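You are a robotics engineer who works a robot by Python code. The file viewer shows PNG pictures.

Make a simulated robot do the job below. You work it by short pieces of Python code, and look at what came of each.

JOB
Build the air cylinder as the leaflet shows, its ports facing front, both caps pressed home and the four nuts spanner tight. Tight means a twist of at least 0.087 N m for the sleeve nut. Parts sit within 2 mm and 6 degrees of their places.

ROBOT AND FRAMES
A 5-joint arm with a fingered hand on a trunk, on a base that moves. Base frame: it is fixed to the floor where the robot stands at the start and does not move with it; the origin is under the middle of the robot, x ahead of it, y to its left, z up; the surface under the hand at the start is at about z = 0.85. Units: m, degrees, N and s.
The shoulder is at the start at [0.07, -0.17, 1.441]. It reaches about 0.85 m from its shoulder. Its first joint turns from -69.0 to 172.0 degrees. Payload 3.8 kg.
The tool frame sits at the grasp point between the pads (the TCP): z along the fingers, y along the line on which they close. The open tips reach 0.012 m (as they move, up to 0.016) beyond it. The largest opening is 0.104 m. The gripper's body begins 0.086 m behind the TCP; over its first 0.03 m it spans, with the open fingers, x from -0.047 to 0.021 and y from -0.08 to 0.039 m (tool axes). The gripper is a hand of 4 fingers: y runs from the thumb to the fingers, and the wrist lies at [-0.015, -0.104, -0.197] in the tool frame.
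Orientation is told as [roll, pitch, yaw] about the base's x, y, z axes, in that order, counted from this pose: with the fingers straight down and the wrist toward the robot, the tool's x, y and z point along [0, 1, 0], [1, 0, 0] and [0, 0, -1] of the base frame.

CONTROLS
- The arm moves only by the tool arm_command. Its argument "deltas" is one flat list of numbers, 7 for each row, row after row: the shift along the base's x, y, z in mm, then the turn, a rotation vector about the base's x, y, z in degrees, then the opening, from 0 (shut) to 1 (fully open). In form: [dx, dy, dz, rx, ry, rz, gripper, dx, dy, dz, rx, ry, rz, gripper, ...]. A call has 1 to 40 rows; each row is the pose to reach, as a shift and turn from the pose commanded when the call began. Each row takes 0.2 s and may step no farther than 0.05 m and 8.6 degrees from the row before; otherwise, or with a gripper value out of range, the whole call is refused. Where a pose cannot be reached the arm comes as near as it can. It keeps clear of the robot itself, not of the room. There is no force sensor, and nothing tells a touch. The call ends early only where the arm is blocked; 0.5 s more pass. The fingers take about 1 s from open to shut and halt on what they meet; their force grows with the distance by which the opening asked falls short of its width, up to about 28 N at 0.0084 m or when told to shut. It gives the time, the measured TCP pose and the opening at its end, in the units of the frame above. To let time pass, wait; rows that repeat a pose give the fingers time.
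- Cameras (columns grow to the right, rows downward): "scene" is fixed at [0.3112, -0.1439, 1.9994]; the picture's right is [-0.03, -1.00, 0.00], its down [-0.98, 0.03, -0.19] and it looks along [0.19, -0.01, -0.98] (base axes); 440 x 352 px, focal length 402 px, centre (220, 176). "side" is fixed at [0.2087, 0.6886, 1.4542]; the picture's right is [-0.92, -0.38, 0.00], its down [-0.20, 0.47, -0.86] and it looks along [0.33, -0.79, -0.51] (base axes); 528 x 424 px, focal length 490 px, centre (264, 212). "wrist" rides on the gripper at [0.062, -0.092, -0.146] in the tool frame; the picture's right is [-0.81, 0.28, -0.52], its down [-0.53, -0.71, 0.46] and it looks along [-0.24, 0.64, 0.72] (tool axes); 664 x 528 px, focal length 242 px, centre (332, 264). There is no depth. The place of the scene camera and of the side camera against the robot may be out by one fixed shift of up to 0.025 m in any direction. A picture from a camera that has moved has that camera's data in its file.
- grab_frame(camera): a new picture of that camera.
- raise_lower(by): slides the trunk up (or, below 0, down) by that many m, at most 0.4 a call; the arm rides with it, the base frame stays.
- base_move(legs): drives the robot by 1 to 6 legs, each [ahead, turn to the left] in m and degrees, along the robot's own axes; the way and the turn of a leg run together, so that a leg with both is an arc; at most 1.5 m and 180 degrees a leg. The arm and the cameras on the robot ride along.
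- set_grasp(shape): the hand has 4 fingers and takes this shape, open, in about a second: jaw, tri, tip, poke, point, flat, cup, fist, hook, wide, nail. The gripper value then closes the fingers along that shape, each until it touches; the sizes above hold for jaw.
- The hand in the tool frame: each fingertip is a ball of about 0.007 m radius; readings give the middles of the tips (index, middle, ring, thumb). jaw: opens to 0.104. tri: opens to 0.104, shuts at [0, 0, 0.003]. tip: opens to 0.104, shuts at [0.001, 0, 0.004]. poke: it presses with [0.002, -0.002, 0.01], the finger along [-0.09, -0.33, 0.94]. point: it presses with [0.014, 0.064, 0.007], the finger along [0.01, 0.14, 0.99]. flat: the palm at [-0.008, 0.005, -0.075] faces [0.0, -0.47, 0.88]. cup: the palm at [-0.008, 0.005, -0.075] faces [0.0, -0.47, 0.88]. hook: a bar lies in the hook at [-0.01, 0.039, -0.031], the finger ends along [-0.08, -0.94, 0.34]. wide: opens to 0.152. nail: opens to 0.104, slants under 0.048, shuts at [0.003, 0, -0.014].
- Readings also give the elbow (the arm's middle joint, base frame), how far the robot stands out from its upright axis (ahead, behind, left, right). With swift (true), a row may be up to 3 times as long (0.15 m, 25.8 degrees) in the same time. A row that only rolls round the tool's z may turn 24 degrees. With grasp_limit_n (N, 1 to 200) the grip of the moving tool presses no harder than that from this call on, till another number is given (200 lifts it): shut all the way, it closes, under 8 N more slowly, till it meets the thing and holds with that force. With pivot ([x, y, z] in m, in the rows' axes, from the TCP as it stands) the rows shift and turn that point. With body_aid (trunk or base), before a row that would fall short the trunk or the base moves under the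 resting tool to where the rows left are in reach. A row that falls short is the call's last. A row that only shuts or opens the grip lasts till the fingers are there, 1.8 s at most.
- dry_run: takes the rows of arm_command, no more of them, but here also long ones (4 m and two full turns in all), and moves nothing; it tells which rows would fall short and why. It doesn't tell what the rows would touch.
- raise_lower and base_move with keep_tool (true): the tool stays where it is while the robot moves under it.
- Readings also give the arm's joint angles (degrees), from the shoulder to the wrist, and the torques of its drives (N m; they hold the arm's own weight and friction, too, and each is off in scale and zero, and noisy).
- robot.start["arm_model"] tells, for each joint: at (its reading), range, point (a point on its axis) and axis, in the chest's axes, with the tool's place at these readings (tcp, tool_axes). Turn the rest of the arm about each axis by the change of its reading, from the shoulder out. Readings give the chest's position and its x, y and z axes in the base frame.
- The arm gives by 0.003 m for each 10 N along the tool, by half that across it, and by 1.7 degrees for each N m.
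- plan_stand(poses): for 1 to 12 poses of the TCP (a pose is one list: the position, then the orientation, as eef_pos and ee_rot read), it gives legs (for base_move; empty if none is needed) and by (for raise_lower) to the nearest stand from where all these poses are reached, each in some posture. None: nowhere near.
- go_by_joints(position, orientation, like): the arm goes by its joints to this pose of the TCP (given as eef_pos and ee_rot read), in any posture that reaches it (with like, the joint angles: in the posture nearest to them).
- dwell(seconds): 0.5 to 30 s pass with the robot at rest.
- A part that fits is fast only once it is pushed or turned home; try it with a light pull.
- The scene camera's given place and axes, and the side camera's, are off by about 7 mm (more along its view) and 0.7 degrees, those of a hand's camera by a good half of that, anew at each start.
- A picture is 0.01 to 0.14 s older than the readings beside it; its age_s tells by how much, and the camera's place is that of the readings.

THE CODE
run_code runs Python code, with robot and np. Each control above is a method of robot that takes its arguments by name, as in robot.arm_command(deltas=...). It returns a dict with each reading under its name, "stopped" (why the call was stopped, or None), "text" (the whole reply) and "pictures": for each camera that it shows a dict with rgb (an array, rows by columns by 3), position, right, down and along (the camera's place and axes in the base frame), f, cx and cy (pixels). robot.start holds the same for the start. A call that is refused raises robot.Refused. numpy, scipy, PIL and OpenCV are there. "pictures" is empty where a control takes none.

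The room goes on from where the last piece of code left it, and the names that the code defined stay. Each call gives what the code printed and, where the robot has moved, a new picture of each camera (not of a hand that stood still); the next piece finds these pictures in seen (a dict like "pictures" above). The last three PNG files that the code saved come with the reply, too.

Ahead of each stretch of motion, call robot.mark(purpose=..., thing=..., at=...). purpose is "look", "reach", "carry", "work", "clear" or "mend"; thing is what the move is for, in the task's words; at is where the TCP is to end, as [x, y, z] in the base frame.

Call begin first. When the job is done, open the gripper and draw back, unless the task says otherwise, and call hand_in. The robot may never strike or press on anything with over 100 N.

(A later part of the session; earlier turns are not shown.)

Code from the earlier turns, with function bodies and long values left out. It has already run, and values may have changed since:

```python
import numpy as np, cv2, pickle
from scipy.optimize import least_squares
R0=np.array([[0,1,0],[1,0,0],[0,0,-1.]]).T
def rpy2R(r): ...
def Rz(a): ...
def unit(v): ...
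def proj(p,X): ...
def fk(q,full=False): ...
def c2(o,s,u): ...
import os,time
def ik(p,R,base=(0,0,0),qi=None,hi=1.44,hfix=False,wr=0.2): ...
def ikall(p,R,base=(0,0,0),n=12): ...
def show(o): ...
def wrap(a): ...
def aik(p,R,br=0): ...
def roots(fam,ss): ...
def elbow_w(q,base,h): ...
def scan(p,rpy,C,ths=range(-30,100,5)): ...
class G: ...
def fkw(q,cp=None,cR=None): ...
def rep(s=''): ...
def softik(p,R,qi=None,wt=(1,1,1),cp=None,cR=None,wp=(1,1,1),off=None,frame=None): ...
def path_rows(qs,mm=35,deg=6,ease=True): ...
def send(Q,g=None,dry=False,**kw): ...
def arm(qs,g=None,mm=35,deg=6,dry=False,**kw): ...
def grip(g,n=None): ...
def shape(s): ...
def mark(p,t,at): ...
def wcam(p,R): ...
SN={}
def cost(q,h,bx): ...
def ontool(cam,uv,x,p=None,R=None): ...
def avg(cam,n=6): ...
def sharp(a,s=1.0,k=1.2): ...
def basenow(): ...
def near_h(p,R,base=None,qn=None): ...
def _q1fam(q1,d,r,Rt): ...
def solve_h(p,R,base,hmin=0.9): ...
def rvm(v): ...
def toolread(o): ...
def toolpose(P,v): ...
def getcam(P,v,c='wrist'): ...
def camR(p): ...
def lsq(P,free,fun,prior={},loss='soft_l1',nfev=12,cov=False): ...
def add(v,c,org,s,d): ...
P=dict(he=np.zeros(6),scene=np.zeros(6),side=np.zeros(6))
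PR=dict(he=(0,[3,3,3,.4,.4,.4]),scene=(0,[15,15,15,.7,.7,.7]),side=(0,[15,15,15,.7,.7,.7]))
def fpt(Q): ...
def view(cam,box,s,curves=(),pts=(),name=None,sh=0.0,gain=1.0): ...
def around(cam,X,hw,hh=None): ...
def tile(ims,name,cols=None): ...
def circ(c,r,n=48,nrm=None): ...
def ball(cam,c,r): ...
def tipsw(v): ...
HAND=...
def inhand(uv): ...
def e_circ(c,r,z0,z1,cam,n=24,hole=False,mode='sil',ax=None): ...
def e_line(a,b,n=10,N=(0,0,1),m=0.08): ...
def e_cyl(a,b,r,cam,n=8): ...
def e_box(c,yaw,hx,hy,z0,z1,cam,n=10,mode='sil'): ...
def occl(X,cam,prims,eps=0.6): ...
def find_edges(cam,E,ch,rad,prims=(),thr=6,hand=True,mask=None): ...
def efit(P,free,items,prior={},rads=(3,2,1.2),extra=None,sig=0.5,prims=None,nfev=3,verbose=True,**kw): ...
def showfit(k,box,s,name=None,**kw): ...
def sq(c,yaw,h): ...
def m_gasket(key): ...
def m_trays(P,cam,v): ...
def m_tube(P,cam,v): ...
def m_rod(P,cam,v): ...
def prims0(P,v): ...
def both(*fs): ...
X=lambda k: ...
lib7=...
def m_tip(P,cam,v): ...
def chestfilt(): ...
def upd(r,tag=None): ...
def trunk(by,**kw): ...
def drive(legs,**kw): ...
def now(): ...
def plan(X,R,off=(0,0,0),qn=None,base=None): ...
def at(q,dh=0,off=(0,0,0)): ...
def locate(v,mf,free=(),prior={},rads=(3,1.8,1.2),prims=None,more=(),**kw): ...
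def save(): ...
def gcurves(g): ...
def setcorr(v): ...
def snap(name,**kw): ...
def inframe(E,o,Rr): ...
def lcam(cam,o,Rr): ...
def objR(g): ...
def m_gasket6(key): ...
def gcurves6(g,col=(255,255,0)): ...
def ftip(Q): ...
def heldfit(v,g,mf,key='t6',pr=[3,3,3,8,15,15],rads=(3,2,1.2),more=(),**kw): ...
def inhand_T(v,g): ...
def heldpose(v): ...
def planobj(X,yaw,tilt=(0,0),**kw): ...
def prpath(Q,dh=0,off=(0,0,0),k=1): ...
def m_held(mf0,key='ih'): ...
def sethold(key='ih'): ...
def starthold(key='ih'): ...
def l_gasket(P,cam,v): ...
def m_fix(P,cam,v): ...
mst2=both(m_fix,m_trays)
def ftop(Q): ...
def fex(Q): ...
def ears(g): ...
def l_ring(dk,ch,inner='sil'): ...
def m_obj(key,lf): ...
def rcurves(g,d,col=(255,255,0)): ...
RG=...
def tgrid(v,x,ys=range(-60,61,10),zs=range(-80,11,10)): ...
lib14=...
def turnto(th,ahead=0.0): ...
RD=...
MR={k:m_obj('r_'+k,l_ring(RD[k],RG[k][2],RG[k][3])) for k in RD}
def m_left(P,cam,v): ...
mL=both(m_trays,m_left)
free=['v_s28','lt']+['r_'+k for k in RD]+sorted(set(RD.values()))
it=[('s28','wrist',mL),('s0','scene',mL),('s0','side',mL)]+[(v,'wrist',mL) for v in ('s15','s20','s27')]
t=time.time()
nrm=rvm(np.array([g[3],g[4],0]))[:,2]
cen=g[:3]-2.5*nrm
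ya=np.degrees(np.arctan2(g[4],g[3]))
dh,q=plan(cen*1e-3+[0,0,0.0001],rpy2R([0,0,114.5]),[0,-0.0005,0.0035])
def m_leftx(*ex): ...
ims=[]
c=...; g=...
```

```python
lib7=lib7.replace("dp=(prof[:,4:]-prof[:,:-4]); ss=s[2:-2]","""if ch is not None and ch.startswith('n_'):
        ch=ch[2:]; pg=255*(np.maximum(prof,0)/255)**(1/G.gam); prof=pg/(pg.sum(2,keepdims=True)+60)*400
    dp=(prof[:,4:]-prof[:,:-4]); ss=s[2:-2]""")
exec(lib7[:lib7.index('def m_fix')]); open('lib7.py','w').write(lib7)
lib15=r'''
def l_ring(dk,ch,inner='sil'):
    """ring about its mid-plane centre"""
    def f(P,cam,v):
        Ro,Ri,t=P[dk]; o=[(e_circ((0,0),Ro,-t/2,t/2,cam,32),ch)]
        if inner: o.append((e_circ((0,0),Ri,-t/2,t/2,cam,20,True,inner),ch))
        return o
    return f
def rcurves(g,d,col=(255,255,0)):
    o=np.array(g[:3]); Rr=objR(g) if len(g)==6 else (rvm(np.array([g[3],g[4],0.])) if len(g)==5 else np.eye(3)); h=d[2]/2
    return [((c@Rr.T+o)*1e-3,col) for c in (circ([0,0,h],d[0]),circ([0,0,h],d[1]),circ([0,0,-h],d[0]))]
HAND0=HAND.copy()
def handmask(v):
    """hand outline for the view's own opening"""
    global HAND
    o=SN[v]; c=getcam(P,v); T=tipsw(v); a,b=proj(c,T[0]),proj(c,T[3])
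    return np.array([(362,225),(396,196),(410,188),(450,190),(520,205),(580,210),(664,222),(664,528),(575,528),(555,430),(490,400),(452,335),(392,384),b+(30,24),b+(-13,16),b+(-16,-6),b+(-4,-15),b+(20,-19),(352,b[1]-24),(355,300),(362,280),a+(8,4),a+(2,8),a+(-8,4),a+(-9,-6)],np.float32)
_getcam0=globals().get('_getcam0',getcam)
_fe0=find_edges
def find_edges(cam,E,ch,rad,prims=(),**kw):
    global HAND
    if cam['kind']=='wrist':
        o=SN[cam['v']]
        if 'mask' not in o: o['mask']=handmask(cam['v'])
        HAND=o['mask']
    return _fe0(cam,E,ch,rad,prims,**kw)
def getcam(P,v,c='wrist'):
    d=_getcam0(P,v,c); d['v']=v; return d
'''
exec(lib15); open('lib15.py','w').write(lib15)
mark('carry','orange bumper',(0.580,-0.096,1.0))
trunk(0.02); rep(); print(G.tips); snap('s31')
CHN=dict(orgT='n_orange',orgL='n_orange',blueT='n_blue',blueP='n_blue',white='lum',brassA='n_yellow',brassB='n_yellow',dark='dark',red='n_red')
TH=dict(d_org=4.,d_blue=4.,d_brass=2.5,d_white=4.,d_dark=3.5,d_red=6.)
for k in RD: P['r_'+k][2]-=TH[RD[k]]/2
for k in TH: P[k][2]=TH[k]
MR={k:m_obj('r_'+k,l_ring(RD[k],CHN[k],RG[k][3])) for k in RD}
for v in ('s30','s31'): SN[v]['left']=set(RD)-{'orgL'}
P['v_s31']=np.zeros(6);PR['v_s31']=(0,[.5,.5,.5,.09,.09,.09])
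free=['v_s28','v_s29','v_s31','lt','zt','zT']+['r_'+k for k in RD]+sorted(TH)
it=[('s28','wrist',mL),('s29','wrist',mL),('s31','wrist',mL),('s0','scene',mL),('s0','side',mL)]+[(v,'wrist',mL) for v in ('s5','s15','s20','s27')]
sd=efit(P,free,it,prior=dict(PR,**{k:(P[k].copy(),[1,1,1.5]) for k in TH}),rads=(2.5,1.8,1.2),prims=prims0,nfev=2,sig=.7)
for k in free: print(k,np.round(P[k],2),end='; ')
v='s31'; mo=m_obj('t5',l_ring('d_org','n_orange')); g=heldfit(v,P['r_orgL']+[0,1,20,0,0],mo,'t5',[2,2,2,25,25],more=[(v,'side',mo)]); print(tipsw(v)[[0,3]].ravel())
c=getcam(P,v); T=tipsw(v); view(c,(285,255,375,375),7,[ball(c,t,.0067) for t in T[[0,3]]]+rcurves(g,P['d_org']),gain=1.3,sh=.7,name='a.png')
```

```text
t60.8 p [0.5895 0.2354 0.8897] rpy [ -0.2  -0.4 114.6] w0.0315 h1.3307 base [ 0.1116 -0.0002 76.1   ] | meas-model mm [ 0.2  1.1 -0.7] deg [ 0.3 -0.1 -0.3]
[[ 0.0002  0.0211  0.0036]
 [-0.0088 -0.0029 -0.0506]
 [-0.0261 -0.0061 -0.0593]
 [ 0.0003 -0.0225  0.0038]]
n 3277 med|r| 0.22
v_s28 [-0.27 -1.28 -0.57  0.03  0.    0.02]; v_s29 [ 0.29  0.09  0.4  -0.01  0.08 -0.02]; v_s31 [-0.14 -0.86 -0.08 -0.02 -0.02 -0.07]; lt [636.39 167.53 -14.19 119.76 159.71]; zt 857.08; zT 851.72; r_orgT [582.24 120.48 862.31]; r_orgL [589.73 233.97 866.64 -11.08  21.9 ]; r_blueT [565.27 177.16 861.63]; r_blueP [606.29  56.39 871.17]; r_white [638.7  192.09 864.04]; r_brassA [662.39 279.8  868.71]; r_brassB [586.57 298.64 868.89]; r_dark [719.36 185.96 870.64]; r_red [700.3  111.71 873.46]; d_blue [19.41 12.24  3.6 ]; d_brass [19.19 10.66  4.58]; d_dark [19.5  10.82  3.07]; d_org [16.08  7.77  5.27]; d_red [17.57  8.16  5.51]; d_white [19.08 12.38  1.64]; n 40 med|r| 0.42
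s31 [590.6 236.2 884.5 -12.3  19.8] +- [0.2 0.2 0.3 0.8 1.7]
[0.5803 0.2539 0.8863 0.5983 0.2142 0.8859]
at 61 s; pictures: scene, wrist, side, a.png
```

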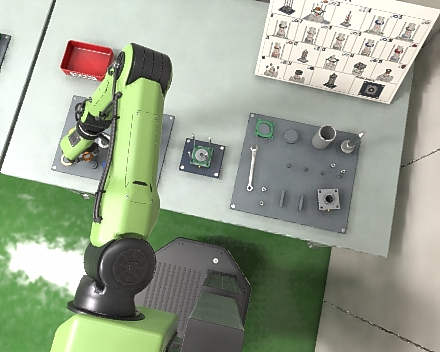

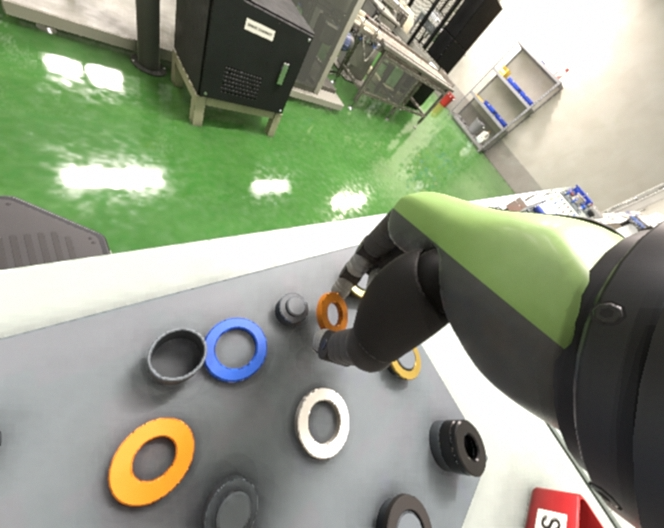

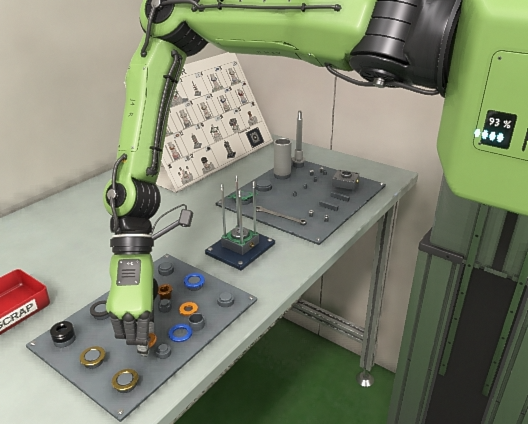

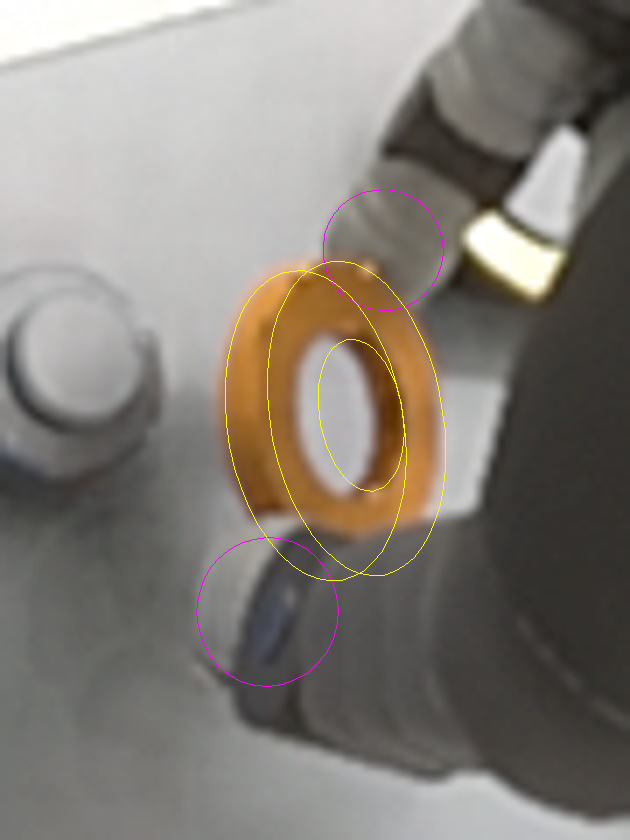

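```python
P['d_org']=np.array([16.0,8.3,3.6]); G.left.discard('orgL')
lib16=r'''
def fitheld_ring(v,dk,ch,y0=None,more=(),tilt0=None,sy=0.4,hand=True):
    """in-hand pose of a ring: ih=(x,y,z mm, rotvec)"""
    mh=m_held(l_ring(dk,ch)); T=SN[v]['tips']*1e3
    y0=0.5*(T[0,1]+T[3,1])+0.3 if y0 is None else y0
    pr=(np.r_[P['ih'][0],y0,P['ih'][2],P['ih'][3:]],[2,sy,2,10,10,10])
    sd=efit(P,['ih'],[(v,'wrist',mh)]+[(a,b,mh) for a,b in more],prior=dict(ih=pr),rads=(2.5,1.8,1.2),prims=G.prims,hand=hand); sethold(); print('ih',P['ih'].round(2),'+-',sd['ih'].round(2),'pose',heldpose(v).round(1))
def ringplan(X,yaw,tilt=(0,0),**kw):
    """tool pinch axis gets this yaw, the held ring's axis is vertical (or tilted)"""
    n=G.hR[:,2]; y=unit(np.array([0,1.,0])-n*n[1]); A=np.array([y,np.cross(n,y),n]).T
    return plan(np.array(X)*1e-3,rvm(np.array([*tilt,0.]))@Rz(yaw)@A.T,G.ho,**kw)
'''
exec(lib16); open('lib16.py','w').write(lib16)
locate('s31',m_leftx('orgL')); setcorr('s31')
G.ho,G.hR=inhand_T('s31',[589.5,234.3,886.3,0,-9,21]); starthold(); fitheld_ring('s31','d_org',None)
c=getcam(P,'s31'); view(c,(300,275,365,355),9,rcurves(heldpose('s31'),P['d_org']),gain=1.3,sh=.7,name='a.png')
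G.dp*=0;G.dR=np.eye(3)
dh,q=ringplan([*P['fx'][:2],1040],76,base=np.r_[G.cp[:2],27]); print(dh,q); prpath(path_rows([q]),dh,G.ho,2)
```

```text
n 200 med|r| 0.25
s31 [-0.15 -0.89 -0.13  0.02 -0.03 -0.08] +- [0.06 0.05 0.11 0.07 0.05 0.03]
corr mm [-0.1   0.49 -0.67] deg [ 0.24 -0.17 -0.39]
n 33 med|r| 0.10
ih [-0.46 -0.36  3.58  0.24 -0.99  4.12] +- [0.29 0.37 0.62 3.23 0.82 8.2 ] pose [589.8 234.7 886.2  -4.2  -7.3  20.6]
0.07390346549413596 [-48.4676 100.9316 133.56   -29.2582  49.5294]
[581. 242. 965.] [ -2.  -0. 116.]
[539. 273. 991.] [-11.  -0. 120.]
[ 499.  290. 1030.] [-20.   1. 124.]
at 61 s; pictures: a.png
```

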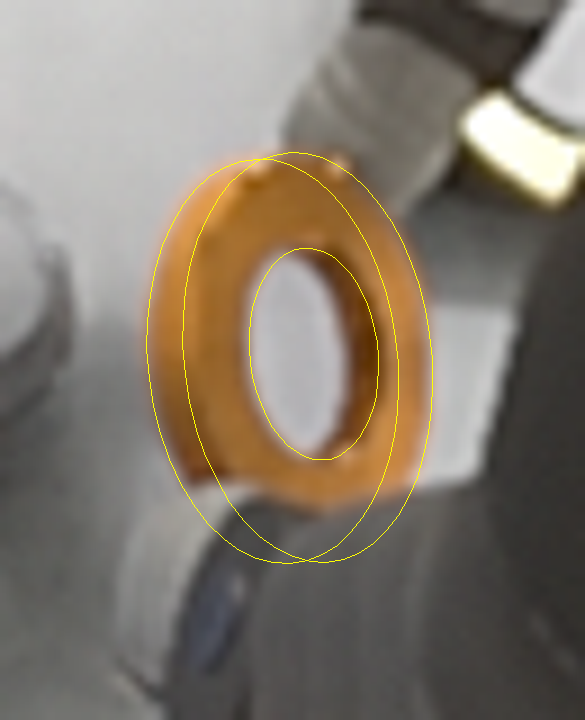

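```python
mark('carry','orange bumper',(0.580,-0.096,0.98))
trunk(dh); arm(q); turnto(27); rep(); print(G.tips[[0,3]]); o=snap('s32'); o['built']=1
v='s32'; locate(v,mst2); setcorr(v); fitheld_ring(v,'d_org',None,more=[(v,'side')])
g=heldpose(v); ims=[]
for cn,hw in (('wrist',40),('side',20),('scene',20)):
    c=getcam(P,v,cn); ims.append(view(c,around(c,g[:3]*1e-3,hw),220/hw,rcurves(g,P['d_org']),sh=.7))
tile(ims,'a.png')
```

```text
t66.6 p [ 0.5784 -0.0941  1.0429] rpy [-22.    1.4  76.2] w0.0315 h1.4046 base [ 0.1078  0.0001 27.2   ] | meas-model mm [ 0.1 -1.2 -0.2] deg [ 0.2 -0.  -0. ]
[[ 0.0002  0.0211  0.0036]
 [ 0.0005 -0.0221  0.0023]]
n 204 med|r| 0.16
s32 [ 0.33  0.29  0.03 -0.09 -0.07 -0.05] +- [0.21 0.1  0.21 0.03 0.07 0.03]
corr mm [ 0.11 -0.61 -0.12] deg [ 0.05 -0.05 -0.2 ]
n 81 med|r| 0.16
ih [-0.86 -0.11  4.08  1.15 -1.07  3.7 ] +- [0.14 0.15 0.21 3.88 0.66 9.24] pose [ 580.6  -94.3 1039.6  -42.4   -0.9    0.1]
at 67 s; pictures: scene, wrist, side, a.png
```

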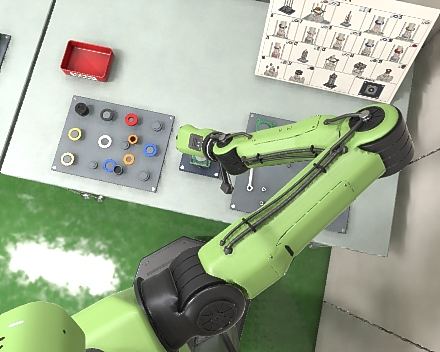

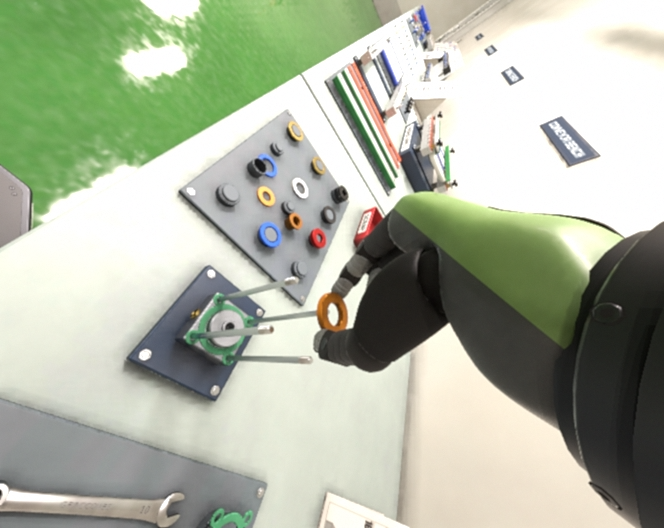

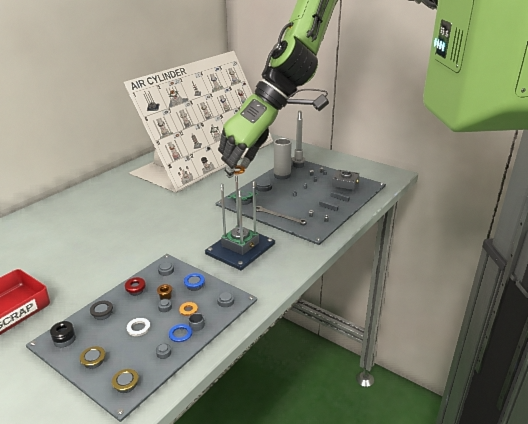

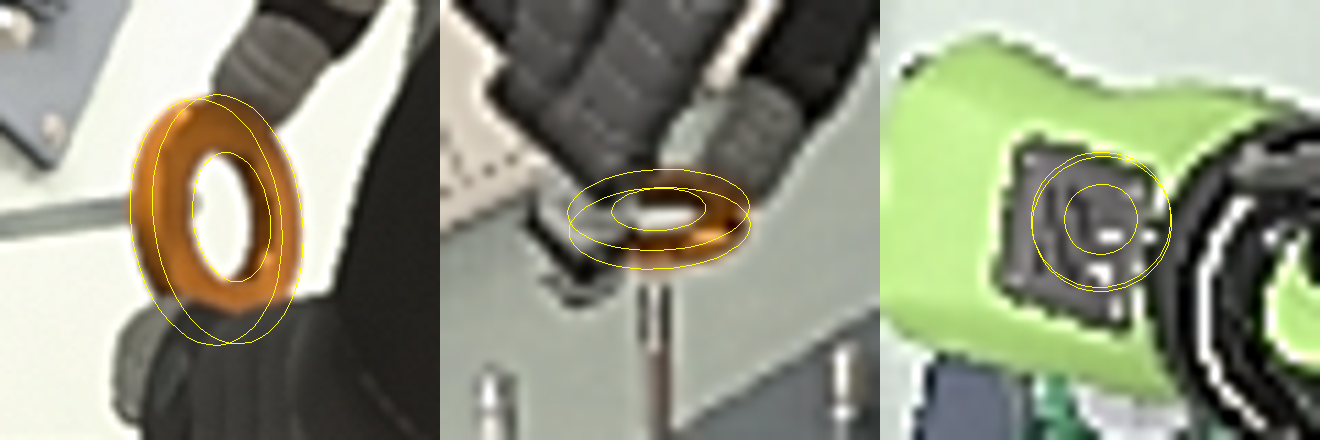

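```python
P['boss']=np.array([580.3,-95.8,899.5,5.0])
def m_boss(P,cam,v): b=P['boss']; return [(e_circ(b,b[3],b[2],b[2],cam,20,True,'top'),'lum')]
sd=efit(P,['boss'],[(v,'wrist',m_boss) for v in ('s5','s6','s15','s20','s21','s22','s23','s32')],rads=(1.5,1.2),prims=lambda P,v:prims0(P,v)[:4]); print(P['boss'],sd)
dh,q=ringplan([P['fx'][0],P['fx'][1]-0.2,981],76); print(dh,q-G.q); assert -0.07<dh<-0.05
send(np.array([q])); trunk(dh); rep(); print(G.tips[[0,3]]); o=snap('s33'); o['built']=1
v='s33'; locate(v,mst2); setcorr(v); fitheld_ring(v,'d_org',None)
g=heldpose(v); ims=[]
for cn,hw in (('wrist',70),('side',30)):
    c=getcam(P,v,cn); ims.append(view(c,around(c,g[:3]*1e-3,hw),330/hw,rcurves(g,P['d_org']),sh=.7))
tile(ims,'a.png')
```

```text
n 130 med|r| 0.14
[580.1047 -95.9599 899.8275   5.1915] {'boss': array([0.0814, 0.1089, 0.1248, 0.0566])}
-0.05478723924418327 [ 0.1539 -2.4112 -0.69    1.1689 -1.948 ]
 t69.1 p [ 0.5792 -0.0957  0.9854] rpy [-21.9   0.6  76. ] w0.0315 h1.3498 base [ 0.1078  0.0001 27.3   ] | meas-model mm [ 1.1 -1.1  0.8] deg [ 0.   0.  -0.2]
[[ 0.0002  0.0211  0.0036]
 [ 0.0005 -0.0221  0.0023]]
n 185 med|r| 0.13
s33 [ 0.58  0.32 -0.04 -0.1  -0.05  0.04] +- [0.14 0.07 0.17 0.03 0.06 0.03]
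corr mm [ 0.33 -0.12 -0.07] deg [-0.08 -0.01 -0.2 ]
n 25 med|r| 0.14
ih [-0.71 -0.13  3.96  1.12 -1.11  3.78] +- [0.27 0.38 0.6  4.04 1.07 9.26] pose [580.5 -95.4 981.1 -42.4  -0.1  -0. ]
at 69 s; pictures: scene, wrist, side, a.png
```

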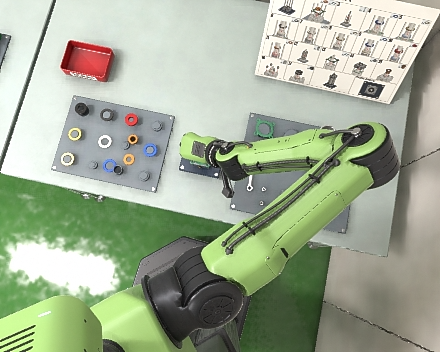

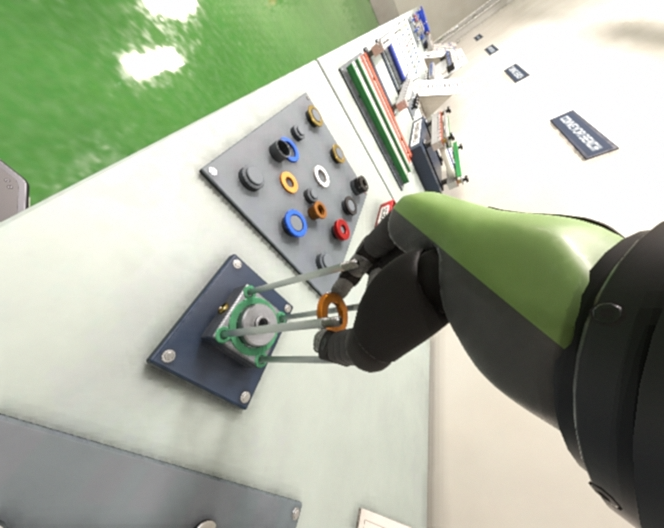

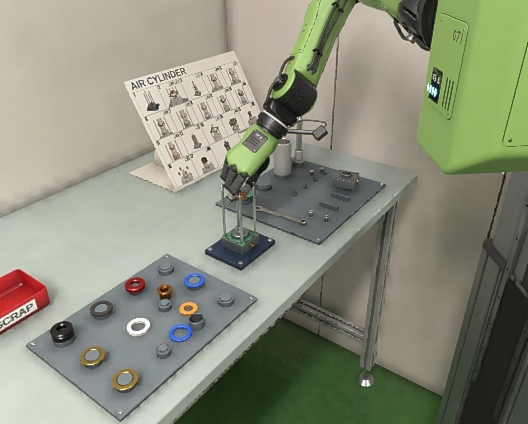

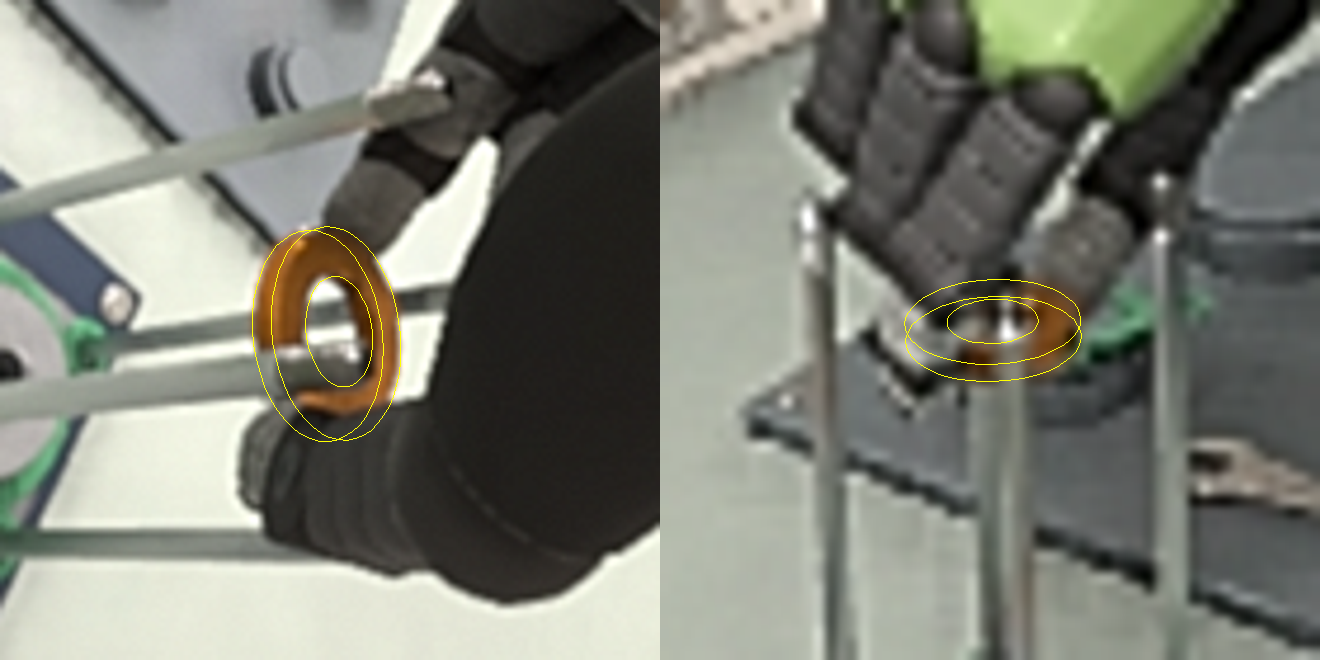

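```python
dh,q=ringplan([580.1,-96.1,981],76); print(dh,q-G.q)
mark('clear','orange bumper',G.p)
send(np.array([q]*6),[0.23,0.23,0.23,0.29,0.37,0.44]); rep(); o=snap('s34'); o['built']=1
v='s34'; locate(v,mst2); ims=[]; X0=np.r_[P['fx'][:2],899]
for cn,hw in (('wrist',50),('side',30)):
    c=getcam(P,v,cn); ims.append(view(c,around(c,X0*1e-3,hw),330/hw,rcurves(X0,P['d_org']),sh=.7))
tile(ims,'a.png')
```

```text
0.0010540059834667215 [-0.0592 -0.4143 -0.1394  0.1788 -0.3523]
 t71.2 p [ 0.5765 -0.0973  0.9833] rpy [-21.9   0.6  76. ] w0.0453 h1.3498 base [ 0.1078  0.0001 27.3   ] | meas-model mm [-1.3 -2.  -0.1] deg [-0.1  0.  -0.2]
n 177 med|r| 0.17
s34 [ 1.02 -0.05 -0.55 -0.1  -0.06 -0.02] +- [0.14 0.08 0.18 0.03 0.06 0.03]
at 71 s; pictures: scene, wrist, side, a.png
```

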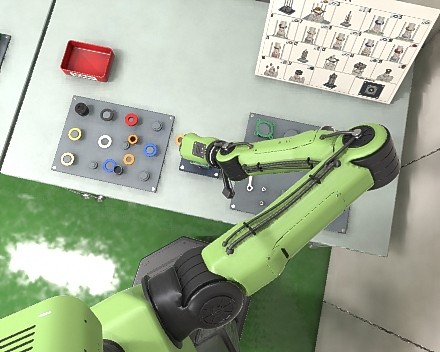

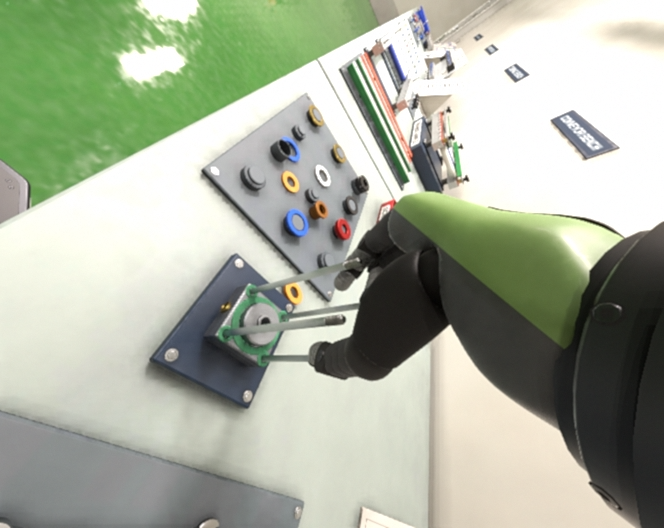

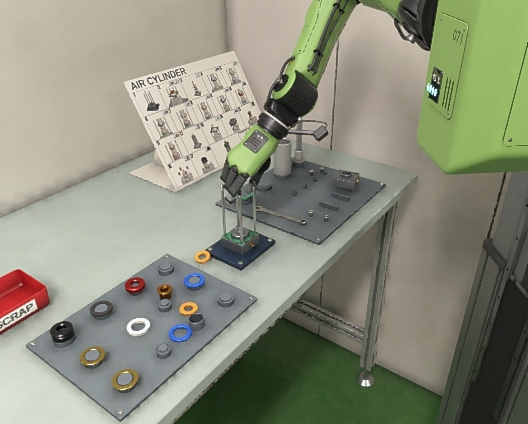

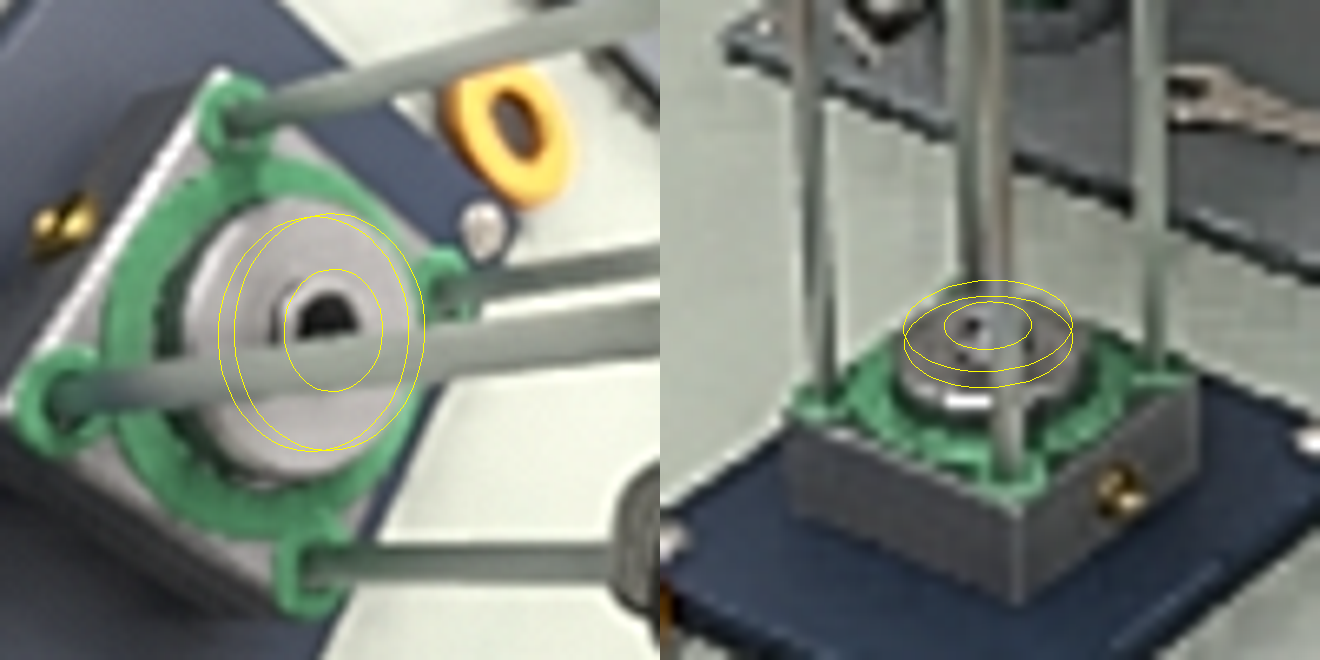

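```python
lib17=r'''
def handcaps(shape,yi,yt,yo=None):
    """capsules (a,b,r) in tool mm; yi,yt: index and thumb tip y"""
    yo=yi if yo is None else yo; C=[]
    def finger(xt,xm,y,zt,L1):
        M=np.array([32.,-75]); T=np.array([y,zt]); L2,L3=24.,13.5
        def f(a): return M+L1*np.array([np.sin(a[0]),np.cos(a[0])])+L2*np.array([np.sin(a[0]-a[1]),np.cos(a[0]-a[1])])+L3*np.array([np.sin(a[0]-1.7*a[1]),np.cos(a[0]-1.7*a[1])])-T
        a=least_squares(f,[.2,.6],bounds=([-1,0],[1.5,2])).x; PI=M+L1*np.array([np.sin(a[0]),np.cos(a[0])]); DI=PI+L2*np.array([np.sin(a[0]-a[1]),np.cos(a[0]-a[1])])
        p=[np.r_[xt,T],np.r_[xt+.16*(xm-xt),DI],np.r_[xt+.45*(xm-xt),PI],np.r_[xm,M]]
        return [(p[0],p[1],6.8),(p[1],p[2],7.8),(p[2],p[3],9)]
    def curl(p): p=[np.array(x,float) for x in p]; return [(p[0],p[1],7.2),(p[1],p[2],8),(p[2],p[3],9)]
    C+=finger({'jaw':6,'tip':0,'tri':9}[shape],13,yi,4,46)
    C+=curl([(-9,-4,-47),(-9,3,-24),(-10,28,-27),(-11,33,-76)]) if shape=='tip' else finger(-11 if shape=='jaw' else -9,-11,yo,4,49)
    C+=finger(-27.5,-35,yo+1,0,45) if shape=='jaw' else curl([(-25,-7,-55),(-26,1,-31),(-28,25,-33),(-35,32,-76)])
    k=(-yt-25)/18; th=[np.array([0,yt,3.]),np.array([0,-31-15*k,-12-2*k]),np.array([0,-36-7*k,-45-2*k]),np.array([0,-23,-85.])]
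    C+=[(th[0],th[1],7.5),(th[1],th[2],8.5),(th[2],th[3],12)]
    for y,z in ((24,-79),(5,-89),(-15,-99),(-45,-108)): C.append((np.array([-35.,y,z]),np.array([11.,y,z]),12.5))
    C+=[(np.array([-15.,-62,-141]),np.array([-15.,-104,-197]),38),(np.array([62.,-96,-150]),np.array([62.,-100,-155]),20)]
    return C
def cappts(C,n=7):
    t=np.linspace(0,1,n)[:,None]; return np.concatenate([a+t*(b-a) for a,b,r in C]),np.repeat([c[2] for c in C],n)
RODS=np.array([(22.5,22.5),(-22.5,22.5),(-22.5,-22.5),(22.5,-22.5)])
def rodclear(Xw,r,top=1009.7):
    d=np.linalg.norm(Xw[:,None,:2]-RODS[None],axis=2)-2.75; d=np.hypot(np.maximum(d,0),np.maximum(Xw[:,2:3]-top,0)); return d-r[:,None]
'''
exec(lib17); open('lib17.py','w').write(lib17)
from scipy.optimize import differential_evolution
def trial(shape,lean,offmax,fw=0.0):
    yi=np.sqrt(21.5**2-fw**2); yt=-np.sqrt(22.3**2-fw**2); C=handcaps(shape,yi,yt,yi-1.5); X,r=cappts(C); a,b=C[0][0],C[9][0]; cen=(a+b)/2; yv=unit(a-b)
    z=unit(np.array([0,0,1.])-yv*yv[2]); x=np.cross(yv,z); Xl=(X-cen)@np.array([x,yv,z]).T
    Xl=Xl@(rvm(np.array([lean,0,0.]))@R0).T+[0,fw*np.sign(-lean),0]; best=(-99,)
    offs=np.array([(o*np.cos(t),o*np.sin(t)) for o in ([0] if offmax==0 else (offmax/2,offmax)) for t in np.radians(np.arange(0,360,15))])
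    for yaw in np.arange(0,90,2.):
        Xy=Xl@Rz(yaw).T+[0,0,902]
        for o in offs:
            c=min(rodclear(Xy+[*o,0],r).min(),np.linalg.norm(RODS-o,axis=1).min()-18.75)
            if c>best[0]: best=(round(c,1),yaw,(Rz(yaw).T@[*o,0])[:2].round(1))
    return best
for sh in ('jaw','tri','tip'):
    for lean in (-45,-60,-75,-90,60):
        print(sh,lean,[trial(sh,lean,o,fw) for o,fw in ((0,0),(6,0),(11,0),(0,7),(6,7))])
```

```text
jaw -45 [(np.float64(-7.2), np.float64(0.0), array([0., 0.])), (np.float64(-3.6), np.float64(10.0), array([5.6, 2.1])), (np.float64(-0.1), np.float64(24.0), array([10.9,  1.1])), (np.float64(-5.5), np.float64(88.0), array([0., 0.])), (np.float64(-1.5), np.float64(66.0), array([0.6, 6. ]))]
jaw -60 [(np.float64(-2.6), np.float64(0.0), array([0., 0.])), (np.float64(-0.2), np.float64(16.0), array([ 5.8, -1.7])), (np.float64(1.1), np.float64(60.0), array([ 2.8, 10.6])), (np.float64(-1.5), np.float64(58.0), array([0., 0.])), (np.float64(2.9), np.float64(60.0), array([3. , 5.2]))]
jaw -75 [(np.float64(-1.4), np.float64(4.0), array([0., 0.])), (np.float64(1.1), np.float64(52.0), array([2.2, 5.6])), (np.float64(3.5), np.float64(62.0), array([8. , 7.5])), (np.float64(2.0), np.float64(46.0), array([0., 0.])), (np.float64(6.4), np.float64(48.0), array([1.9, 5.7]))]
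jaw -90 [(np.float64(-1.6), np.float64(46.0), array([0., 0.])), (np.float64(1.5), np.float64(54.0), array([3.8, 4.7])), (np.float64(4.2), np.float64(60.0), array([7.8, 7.8])), (np.float64(3.0), np.float64(44.0), array([0., 0.])), (np.float64(7.0), np.float64(44.0), array([-0.1,  6. ]))]
jaw 60 [(np.float64(-2.0), np.float64(44.0), array([0., 0.])), (np.float64(1.4), np.float64(40.0), array([ 2.1, -5.6])), (np.float64(4.2), np.float64(34.0), array([ 7.2, -8.3])), (np.float64(2.9), np.float64(46.0), array([0., 0.])), (np.float64(6.6), np.float64(44.0), array([ 1.7, -5.8]))]
tri -45 [(np.float64(-5.5), np.float64(12.0), array([0., 0.])), (np.float64(-5.0), np.float64(22.0), array([ 2.4, -1.8])), (np.float64(-1.7), np.float64(58.0), array([5.2, 9.7])), (np.float64(-4.3), np.float64(50.0), array([0., 0.])), (np.float64(-0.9), np.float64(50.0), array([0.5, 6. ]))]
tri -60 [(np.float64(-3.9), np.float64(10.0), array([0., 0.])), (np.float64(-0.8), np.float64(58.0), array([2.8, 5.3])), (np.float64(0.1), np.float64(34.0), array([-9.1,  6.2])), (np.float64(-0.2), np.float64(52.0), array([0., 0.])), (np.float64(0.2), np.float64(38.0), array([-6. , -0.7]))]
tri -75 [(np.float64(-2.3), np.float64(6.0), array([0., 0.])), (np.float64(-1.0), np.float64(16.0), array([ 6. , -0.1])), (np.float64(0.1), np.float64(26.0), array([10.8, -2.1])), (np.float64(-4.6), np.float64(2.0), array([0., 0.])), (np.float64(-1.5), np.float64(70.0), array([2.5, 5.4]))]
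tri -90 [(np.float64(-2.2), np.float64(2.0), array([0., 0.])), (np.float64(-0.8), np.float64(2.0), array([-0.2, -6. ])), (np.float64(2.6), np.float64(60.0), array([5.5, 9.5])), (np.float64(0.1), np.float64(52.0), array([0., 0.])), (np.float64(5.4), np.float64(48.0), array([0.3, 6. ]))]
tri 60 [(np.float64(-2.2), np.float64(44.0), array([0., 0.])), (np.float64(1.2), np.float64(46.0), array([-0.1, -6. ])), (np.float64(4.2), np.float64(34.0), array([ 7.2, -8.3])), (np.float64(2.7), np.float64(46.0), array([0., 0.])), (np.float64(6.8), np.float64(46.0), array([-0.1, -6. ]))]
tip -45 [(np.float64(-4.9), np.float64(88.0), array([0., 0.])), (np.float64(-2.2), np.float64(58.0), array([1.3, 5.8])), (np.float64(-1.8), np.float64(42.0), array([-8.2,  7.4])), (np.float64(-1.9), np.float64(58.0), array([0., 0.])), (np.float64(-1.6), np.float64(48.0), array([-5.7,  1.9]))]
tip -60 [(np.float64(-4.2), np.float64(54.0), array([0., 0.])), (np.float64(-3.5), np.float64(58.0), array([0.7, 2.9])), (np.float64(-1.9), np.float64(28.0), array([-0.4, 11. ])), (np.float64(-3.2), np.float64(28.0), array([0., 0.])), (np.float64(-0.3), np.float64(26.0), array([-0.4,  6. ]))]
tip -75 [(np.float64(-3.6), np.float64(8.0), array([0., 0.])), (np.float64(-1.2), np.float64(16.0), array([ 5.8, -1.7])), (np.float64(0.0), np.float64(26.0), array([ 9.9, -4.8])), (np.float64(-2.2), np.float64(30.0), array([0., 0.])), (np.float64(1.3), np.float64(30.0), array([0., 6.]))]
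tip -90 [(np.float64(-1.9), np.float64(4.0), array([0., 0.])), (np.float64(-0.8), np.float64(14.0), array([ 5.2, -2.9])), (np.float64(0.7), np.float64(28.0), array([-3.2, 10.5])), (np.float64(-1.3), np.float64(34.0), array([0., 0.])), (np.float64(2.5), np.float64(30.0), array([-1.6,  5.8]))]
tip 60 [(np.float64(-0.9), np.float64(86.0), array([0., 0.])), (np.float64(0.1), np.float64(76.0), array([4.3, 4.2])), (np.float64(1.3), np.float64(66.0), array([8.5, 6.9])), (np.float64(-1.3), np.float64(56.0), array([0., 0.])), (np.float64(2.6), np.float64(58.0), array([-1.3, -5.8]))]
at 71 s; pictures: none, as the robot has not moved
```

```python
def trial(shape,lean,offmax,fw=0.0,fi=0,lev=1.0):
    yi=np.sqrt(21.5**2-fw**2); yt=-np.sqrt(22.3**2-fw**2); C=handcaps(shape,yi-(1.5 if fi else 0),yt,yi-(0 if fi else 1.5)); X,r=cappts(C); a,b=C[3*fi][0],C[9][0]; cen=(a+b)/2; yv=unit(a-b)
    z=unit(np.array([0,0,1.])-yv*yv[2]); x=np.cross(yv,z); Xl=(X-cen)@np.array([x,yv,z]).T
    Xl=Xl@(rvm(np.array([lean,0,0.]))@R0).T+[0,fw*np.sign(-lean),0]; best=(-99,)
    offs=np.array([(o*np.cos(t),o*np.sin(t)) for o in ([0] if offmax==0 else (offmax/2,offmax)) for t in np.radians(np.arange(0,360,15))])
    for yaw in np.arange(0,90,2.):
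        Xy=Xl@Rz(yaw).T+[0,0,902]
        for o in offs:
            D_=rodclear(Xy+[*o,0],r); c=min(D_.min(),np.linalg.norm(RODS-o,axis=1).min()-18.75)
            if c>best[0]: best=(c,yaw,*(Rz(yaw).T@[*o,0])[:2],D_.min(1).argmin()//7)
    return '%.1f y%d (%.0f,%.0f) k%d'%best+(' low %.0f'%(Xl[:,2]-r).min() if offmax==0 and fw==0 else '')
for sh,fi,leans in (('tri',1,(45,55,65,75)),('tip',0,(45,55,65,75)),('jaw',0,(-65,))):
    for lean in leans: print(sh,lean,' | '.join(trial(sh,lean,o,fw,fi) for o,fw in ((0,0),(6,0),(11,0),(0,4),(6,4))))
C=G.cp[:2]
for r in ((60,0,31),(60,0,121),(60,0,-59),(60,0,76),(60,0,-14)): print(r,scan((0.58,-0.096,1.03),r,C,range(0,100,5)))
```

```text
tri 45 -3.8 y4 (0,0) k10 low -8 | -2.0 y78 (6,-2) k2 | 1.2 y48 (-6,-9) k9 | -3.2 y36 (0,0) k1 | 0.6 y34 (1,-6) k1
tri 55 -2.8 y0 (0,0) k2 low -8 | -0.9 y34 (3,-5) k1 | 2.4 y52 (-7,-9) k4 | -1.7 y38 (0,0) k9 | 2.1 y36 (2,-5) k0
tri 65 -2.7 y88 (0,0) k2 low -12 | 0.8 y38 (2,-6) k9 | 2.7 y52 (-7,-9) k9 | -0.5 y42 (0,0) k1 | 3.4 y44 (0,-6) k1
tri 75 -2.9 y44 (0,0) k3 low -23 | 1.3 y40 (2,-6) k9 | 3.6 y28 (8,-8) k9 | 0.1 y44 (0,0) k9 | 4.1 y46 (-0,-6) k9
tip 45 -1.3 y80 (0,0) k1 low -8 | 0.7 y72 (6,2) k1 | 0.7 y74 (5,2) k11 | -1.2 y86 (0,0) k10 | 0.2 y76 (4,4) k1
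tip 55 -0.8 y84 (0,0) k1 low -11 | 0.5 y74 (5,3) k1 | 1.1 y64 (10,5) k11 | -1.8 y86 (0,0) k10 | -0.1 y58 (-1,-6) k0
tip 65 -1.1 y86 (0,0) k10 low -19 | 0.2 y76 (4,4) k1 | 1.2 y68 (9,7) k10 | -2.4 y86 (0,0) k1 | 0.4 y54 (1,-6) k4
tip 75 -1.3 y86 (0,0) k1 low -26 | -0.5 y76 (4,4) k1 | 1.1 y60 (-3,-11) k0 | -2.9 y54 (0,0) k4 | 0.6 y58 (-1,-6) k0
jaw -65 -1.8 y2 (0,0) k10 low -21 | -0.4 y16 (5,-3) k1 | 2.1 y54 (2,11) k9 | -2.6 y56 (0,0) k9 | 1.7 y56 (3,5) k6
(60, 0, 31) 15:1.16/1.00 20:1.27 25:1.33 30:1.37 35:1.41 40:1.45 45:1.48
(60, 0, 121) 
(60, 0, -59) 
(60, 0, 76) 30:1.14/1.06 35:1.26/0.94 40:1.31 45:1.34 50:1.37 55:1.39 60:1.40 65:1.41 70:1.42 75:1.42 80:1.42 85:1.42 90:1.41
(60, 0, -14) 15:1.30 20:1.40 25:1.48
at 71 s; pictures: none, as the robot has not moved
```

```python
def capcurves(cam,v,C,idx,col=(255,0,255)):
    p,R=toolpose(P,v); o=[]
    for i in idx:
        a,b,r=C[i]; a=p+R@a*1e-3; b=p+R@b*1e-3; E=e_cyl(a*1e3,b*1e3,r,cam,2)[0]*1e-3
        o+=[(E[:2],col),(E[2:],col),(np.array([a,b]),(255,255,0))]
    return o
C=handcaps('tip',21.1,-22.3); print([np.round(c[1]) for c in C[:3]],[np.round(c[1]) for c in C[9:12]])
ims=[]
c=getcam(P,'s32'); view(c,(300,195,460,385),6,capcurves(c,'s32',C,[0,1,2,9,10,11]),sh=.7,gain=1.5,name='a.png')
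for v,cn in (('s32','side'),('s31','side'),('s28','scene'),('s27','side')):
    c=getcam(P,v,cn); T=SN[v]['tips']*1e3; Cv=handcaps('tip' if v!='s27' else 'tri',T[0,1],T[3,1]); p,R=toolpose(P,v)
    ims.append(view(c,around(c,p-R[:,2]*.03,28),12,capcurves(c,v,Cv,[0,1,2,3,4,5,9,10,11]),sh=.7,gain=1.3))
tile(ims,'b.png',2)
```

```text
[array([ 2., 29., -7.]), array([  6.,  37., -29.]), array([ 13.,  32., -75.])] [array([  0., -29., -12.]), array([  0., -35., -45.]), array([  0., -23., -85.])]
at 71 s; pictures: a.png, b.png
```

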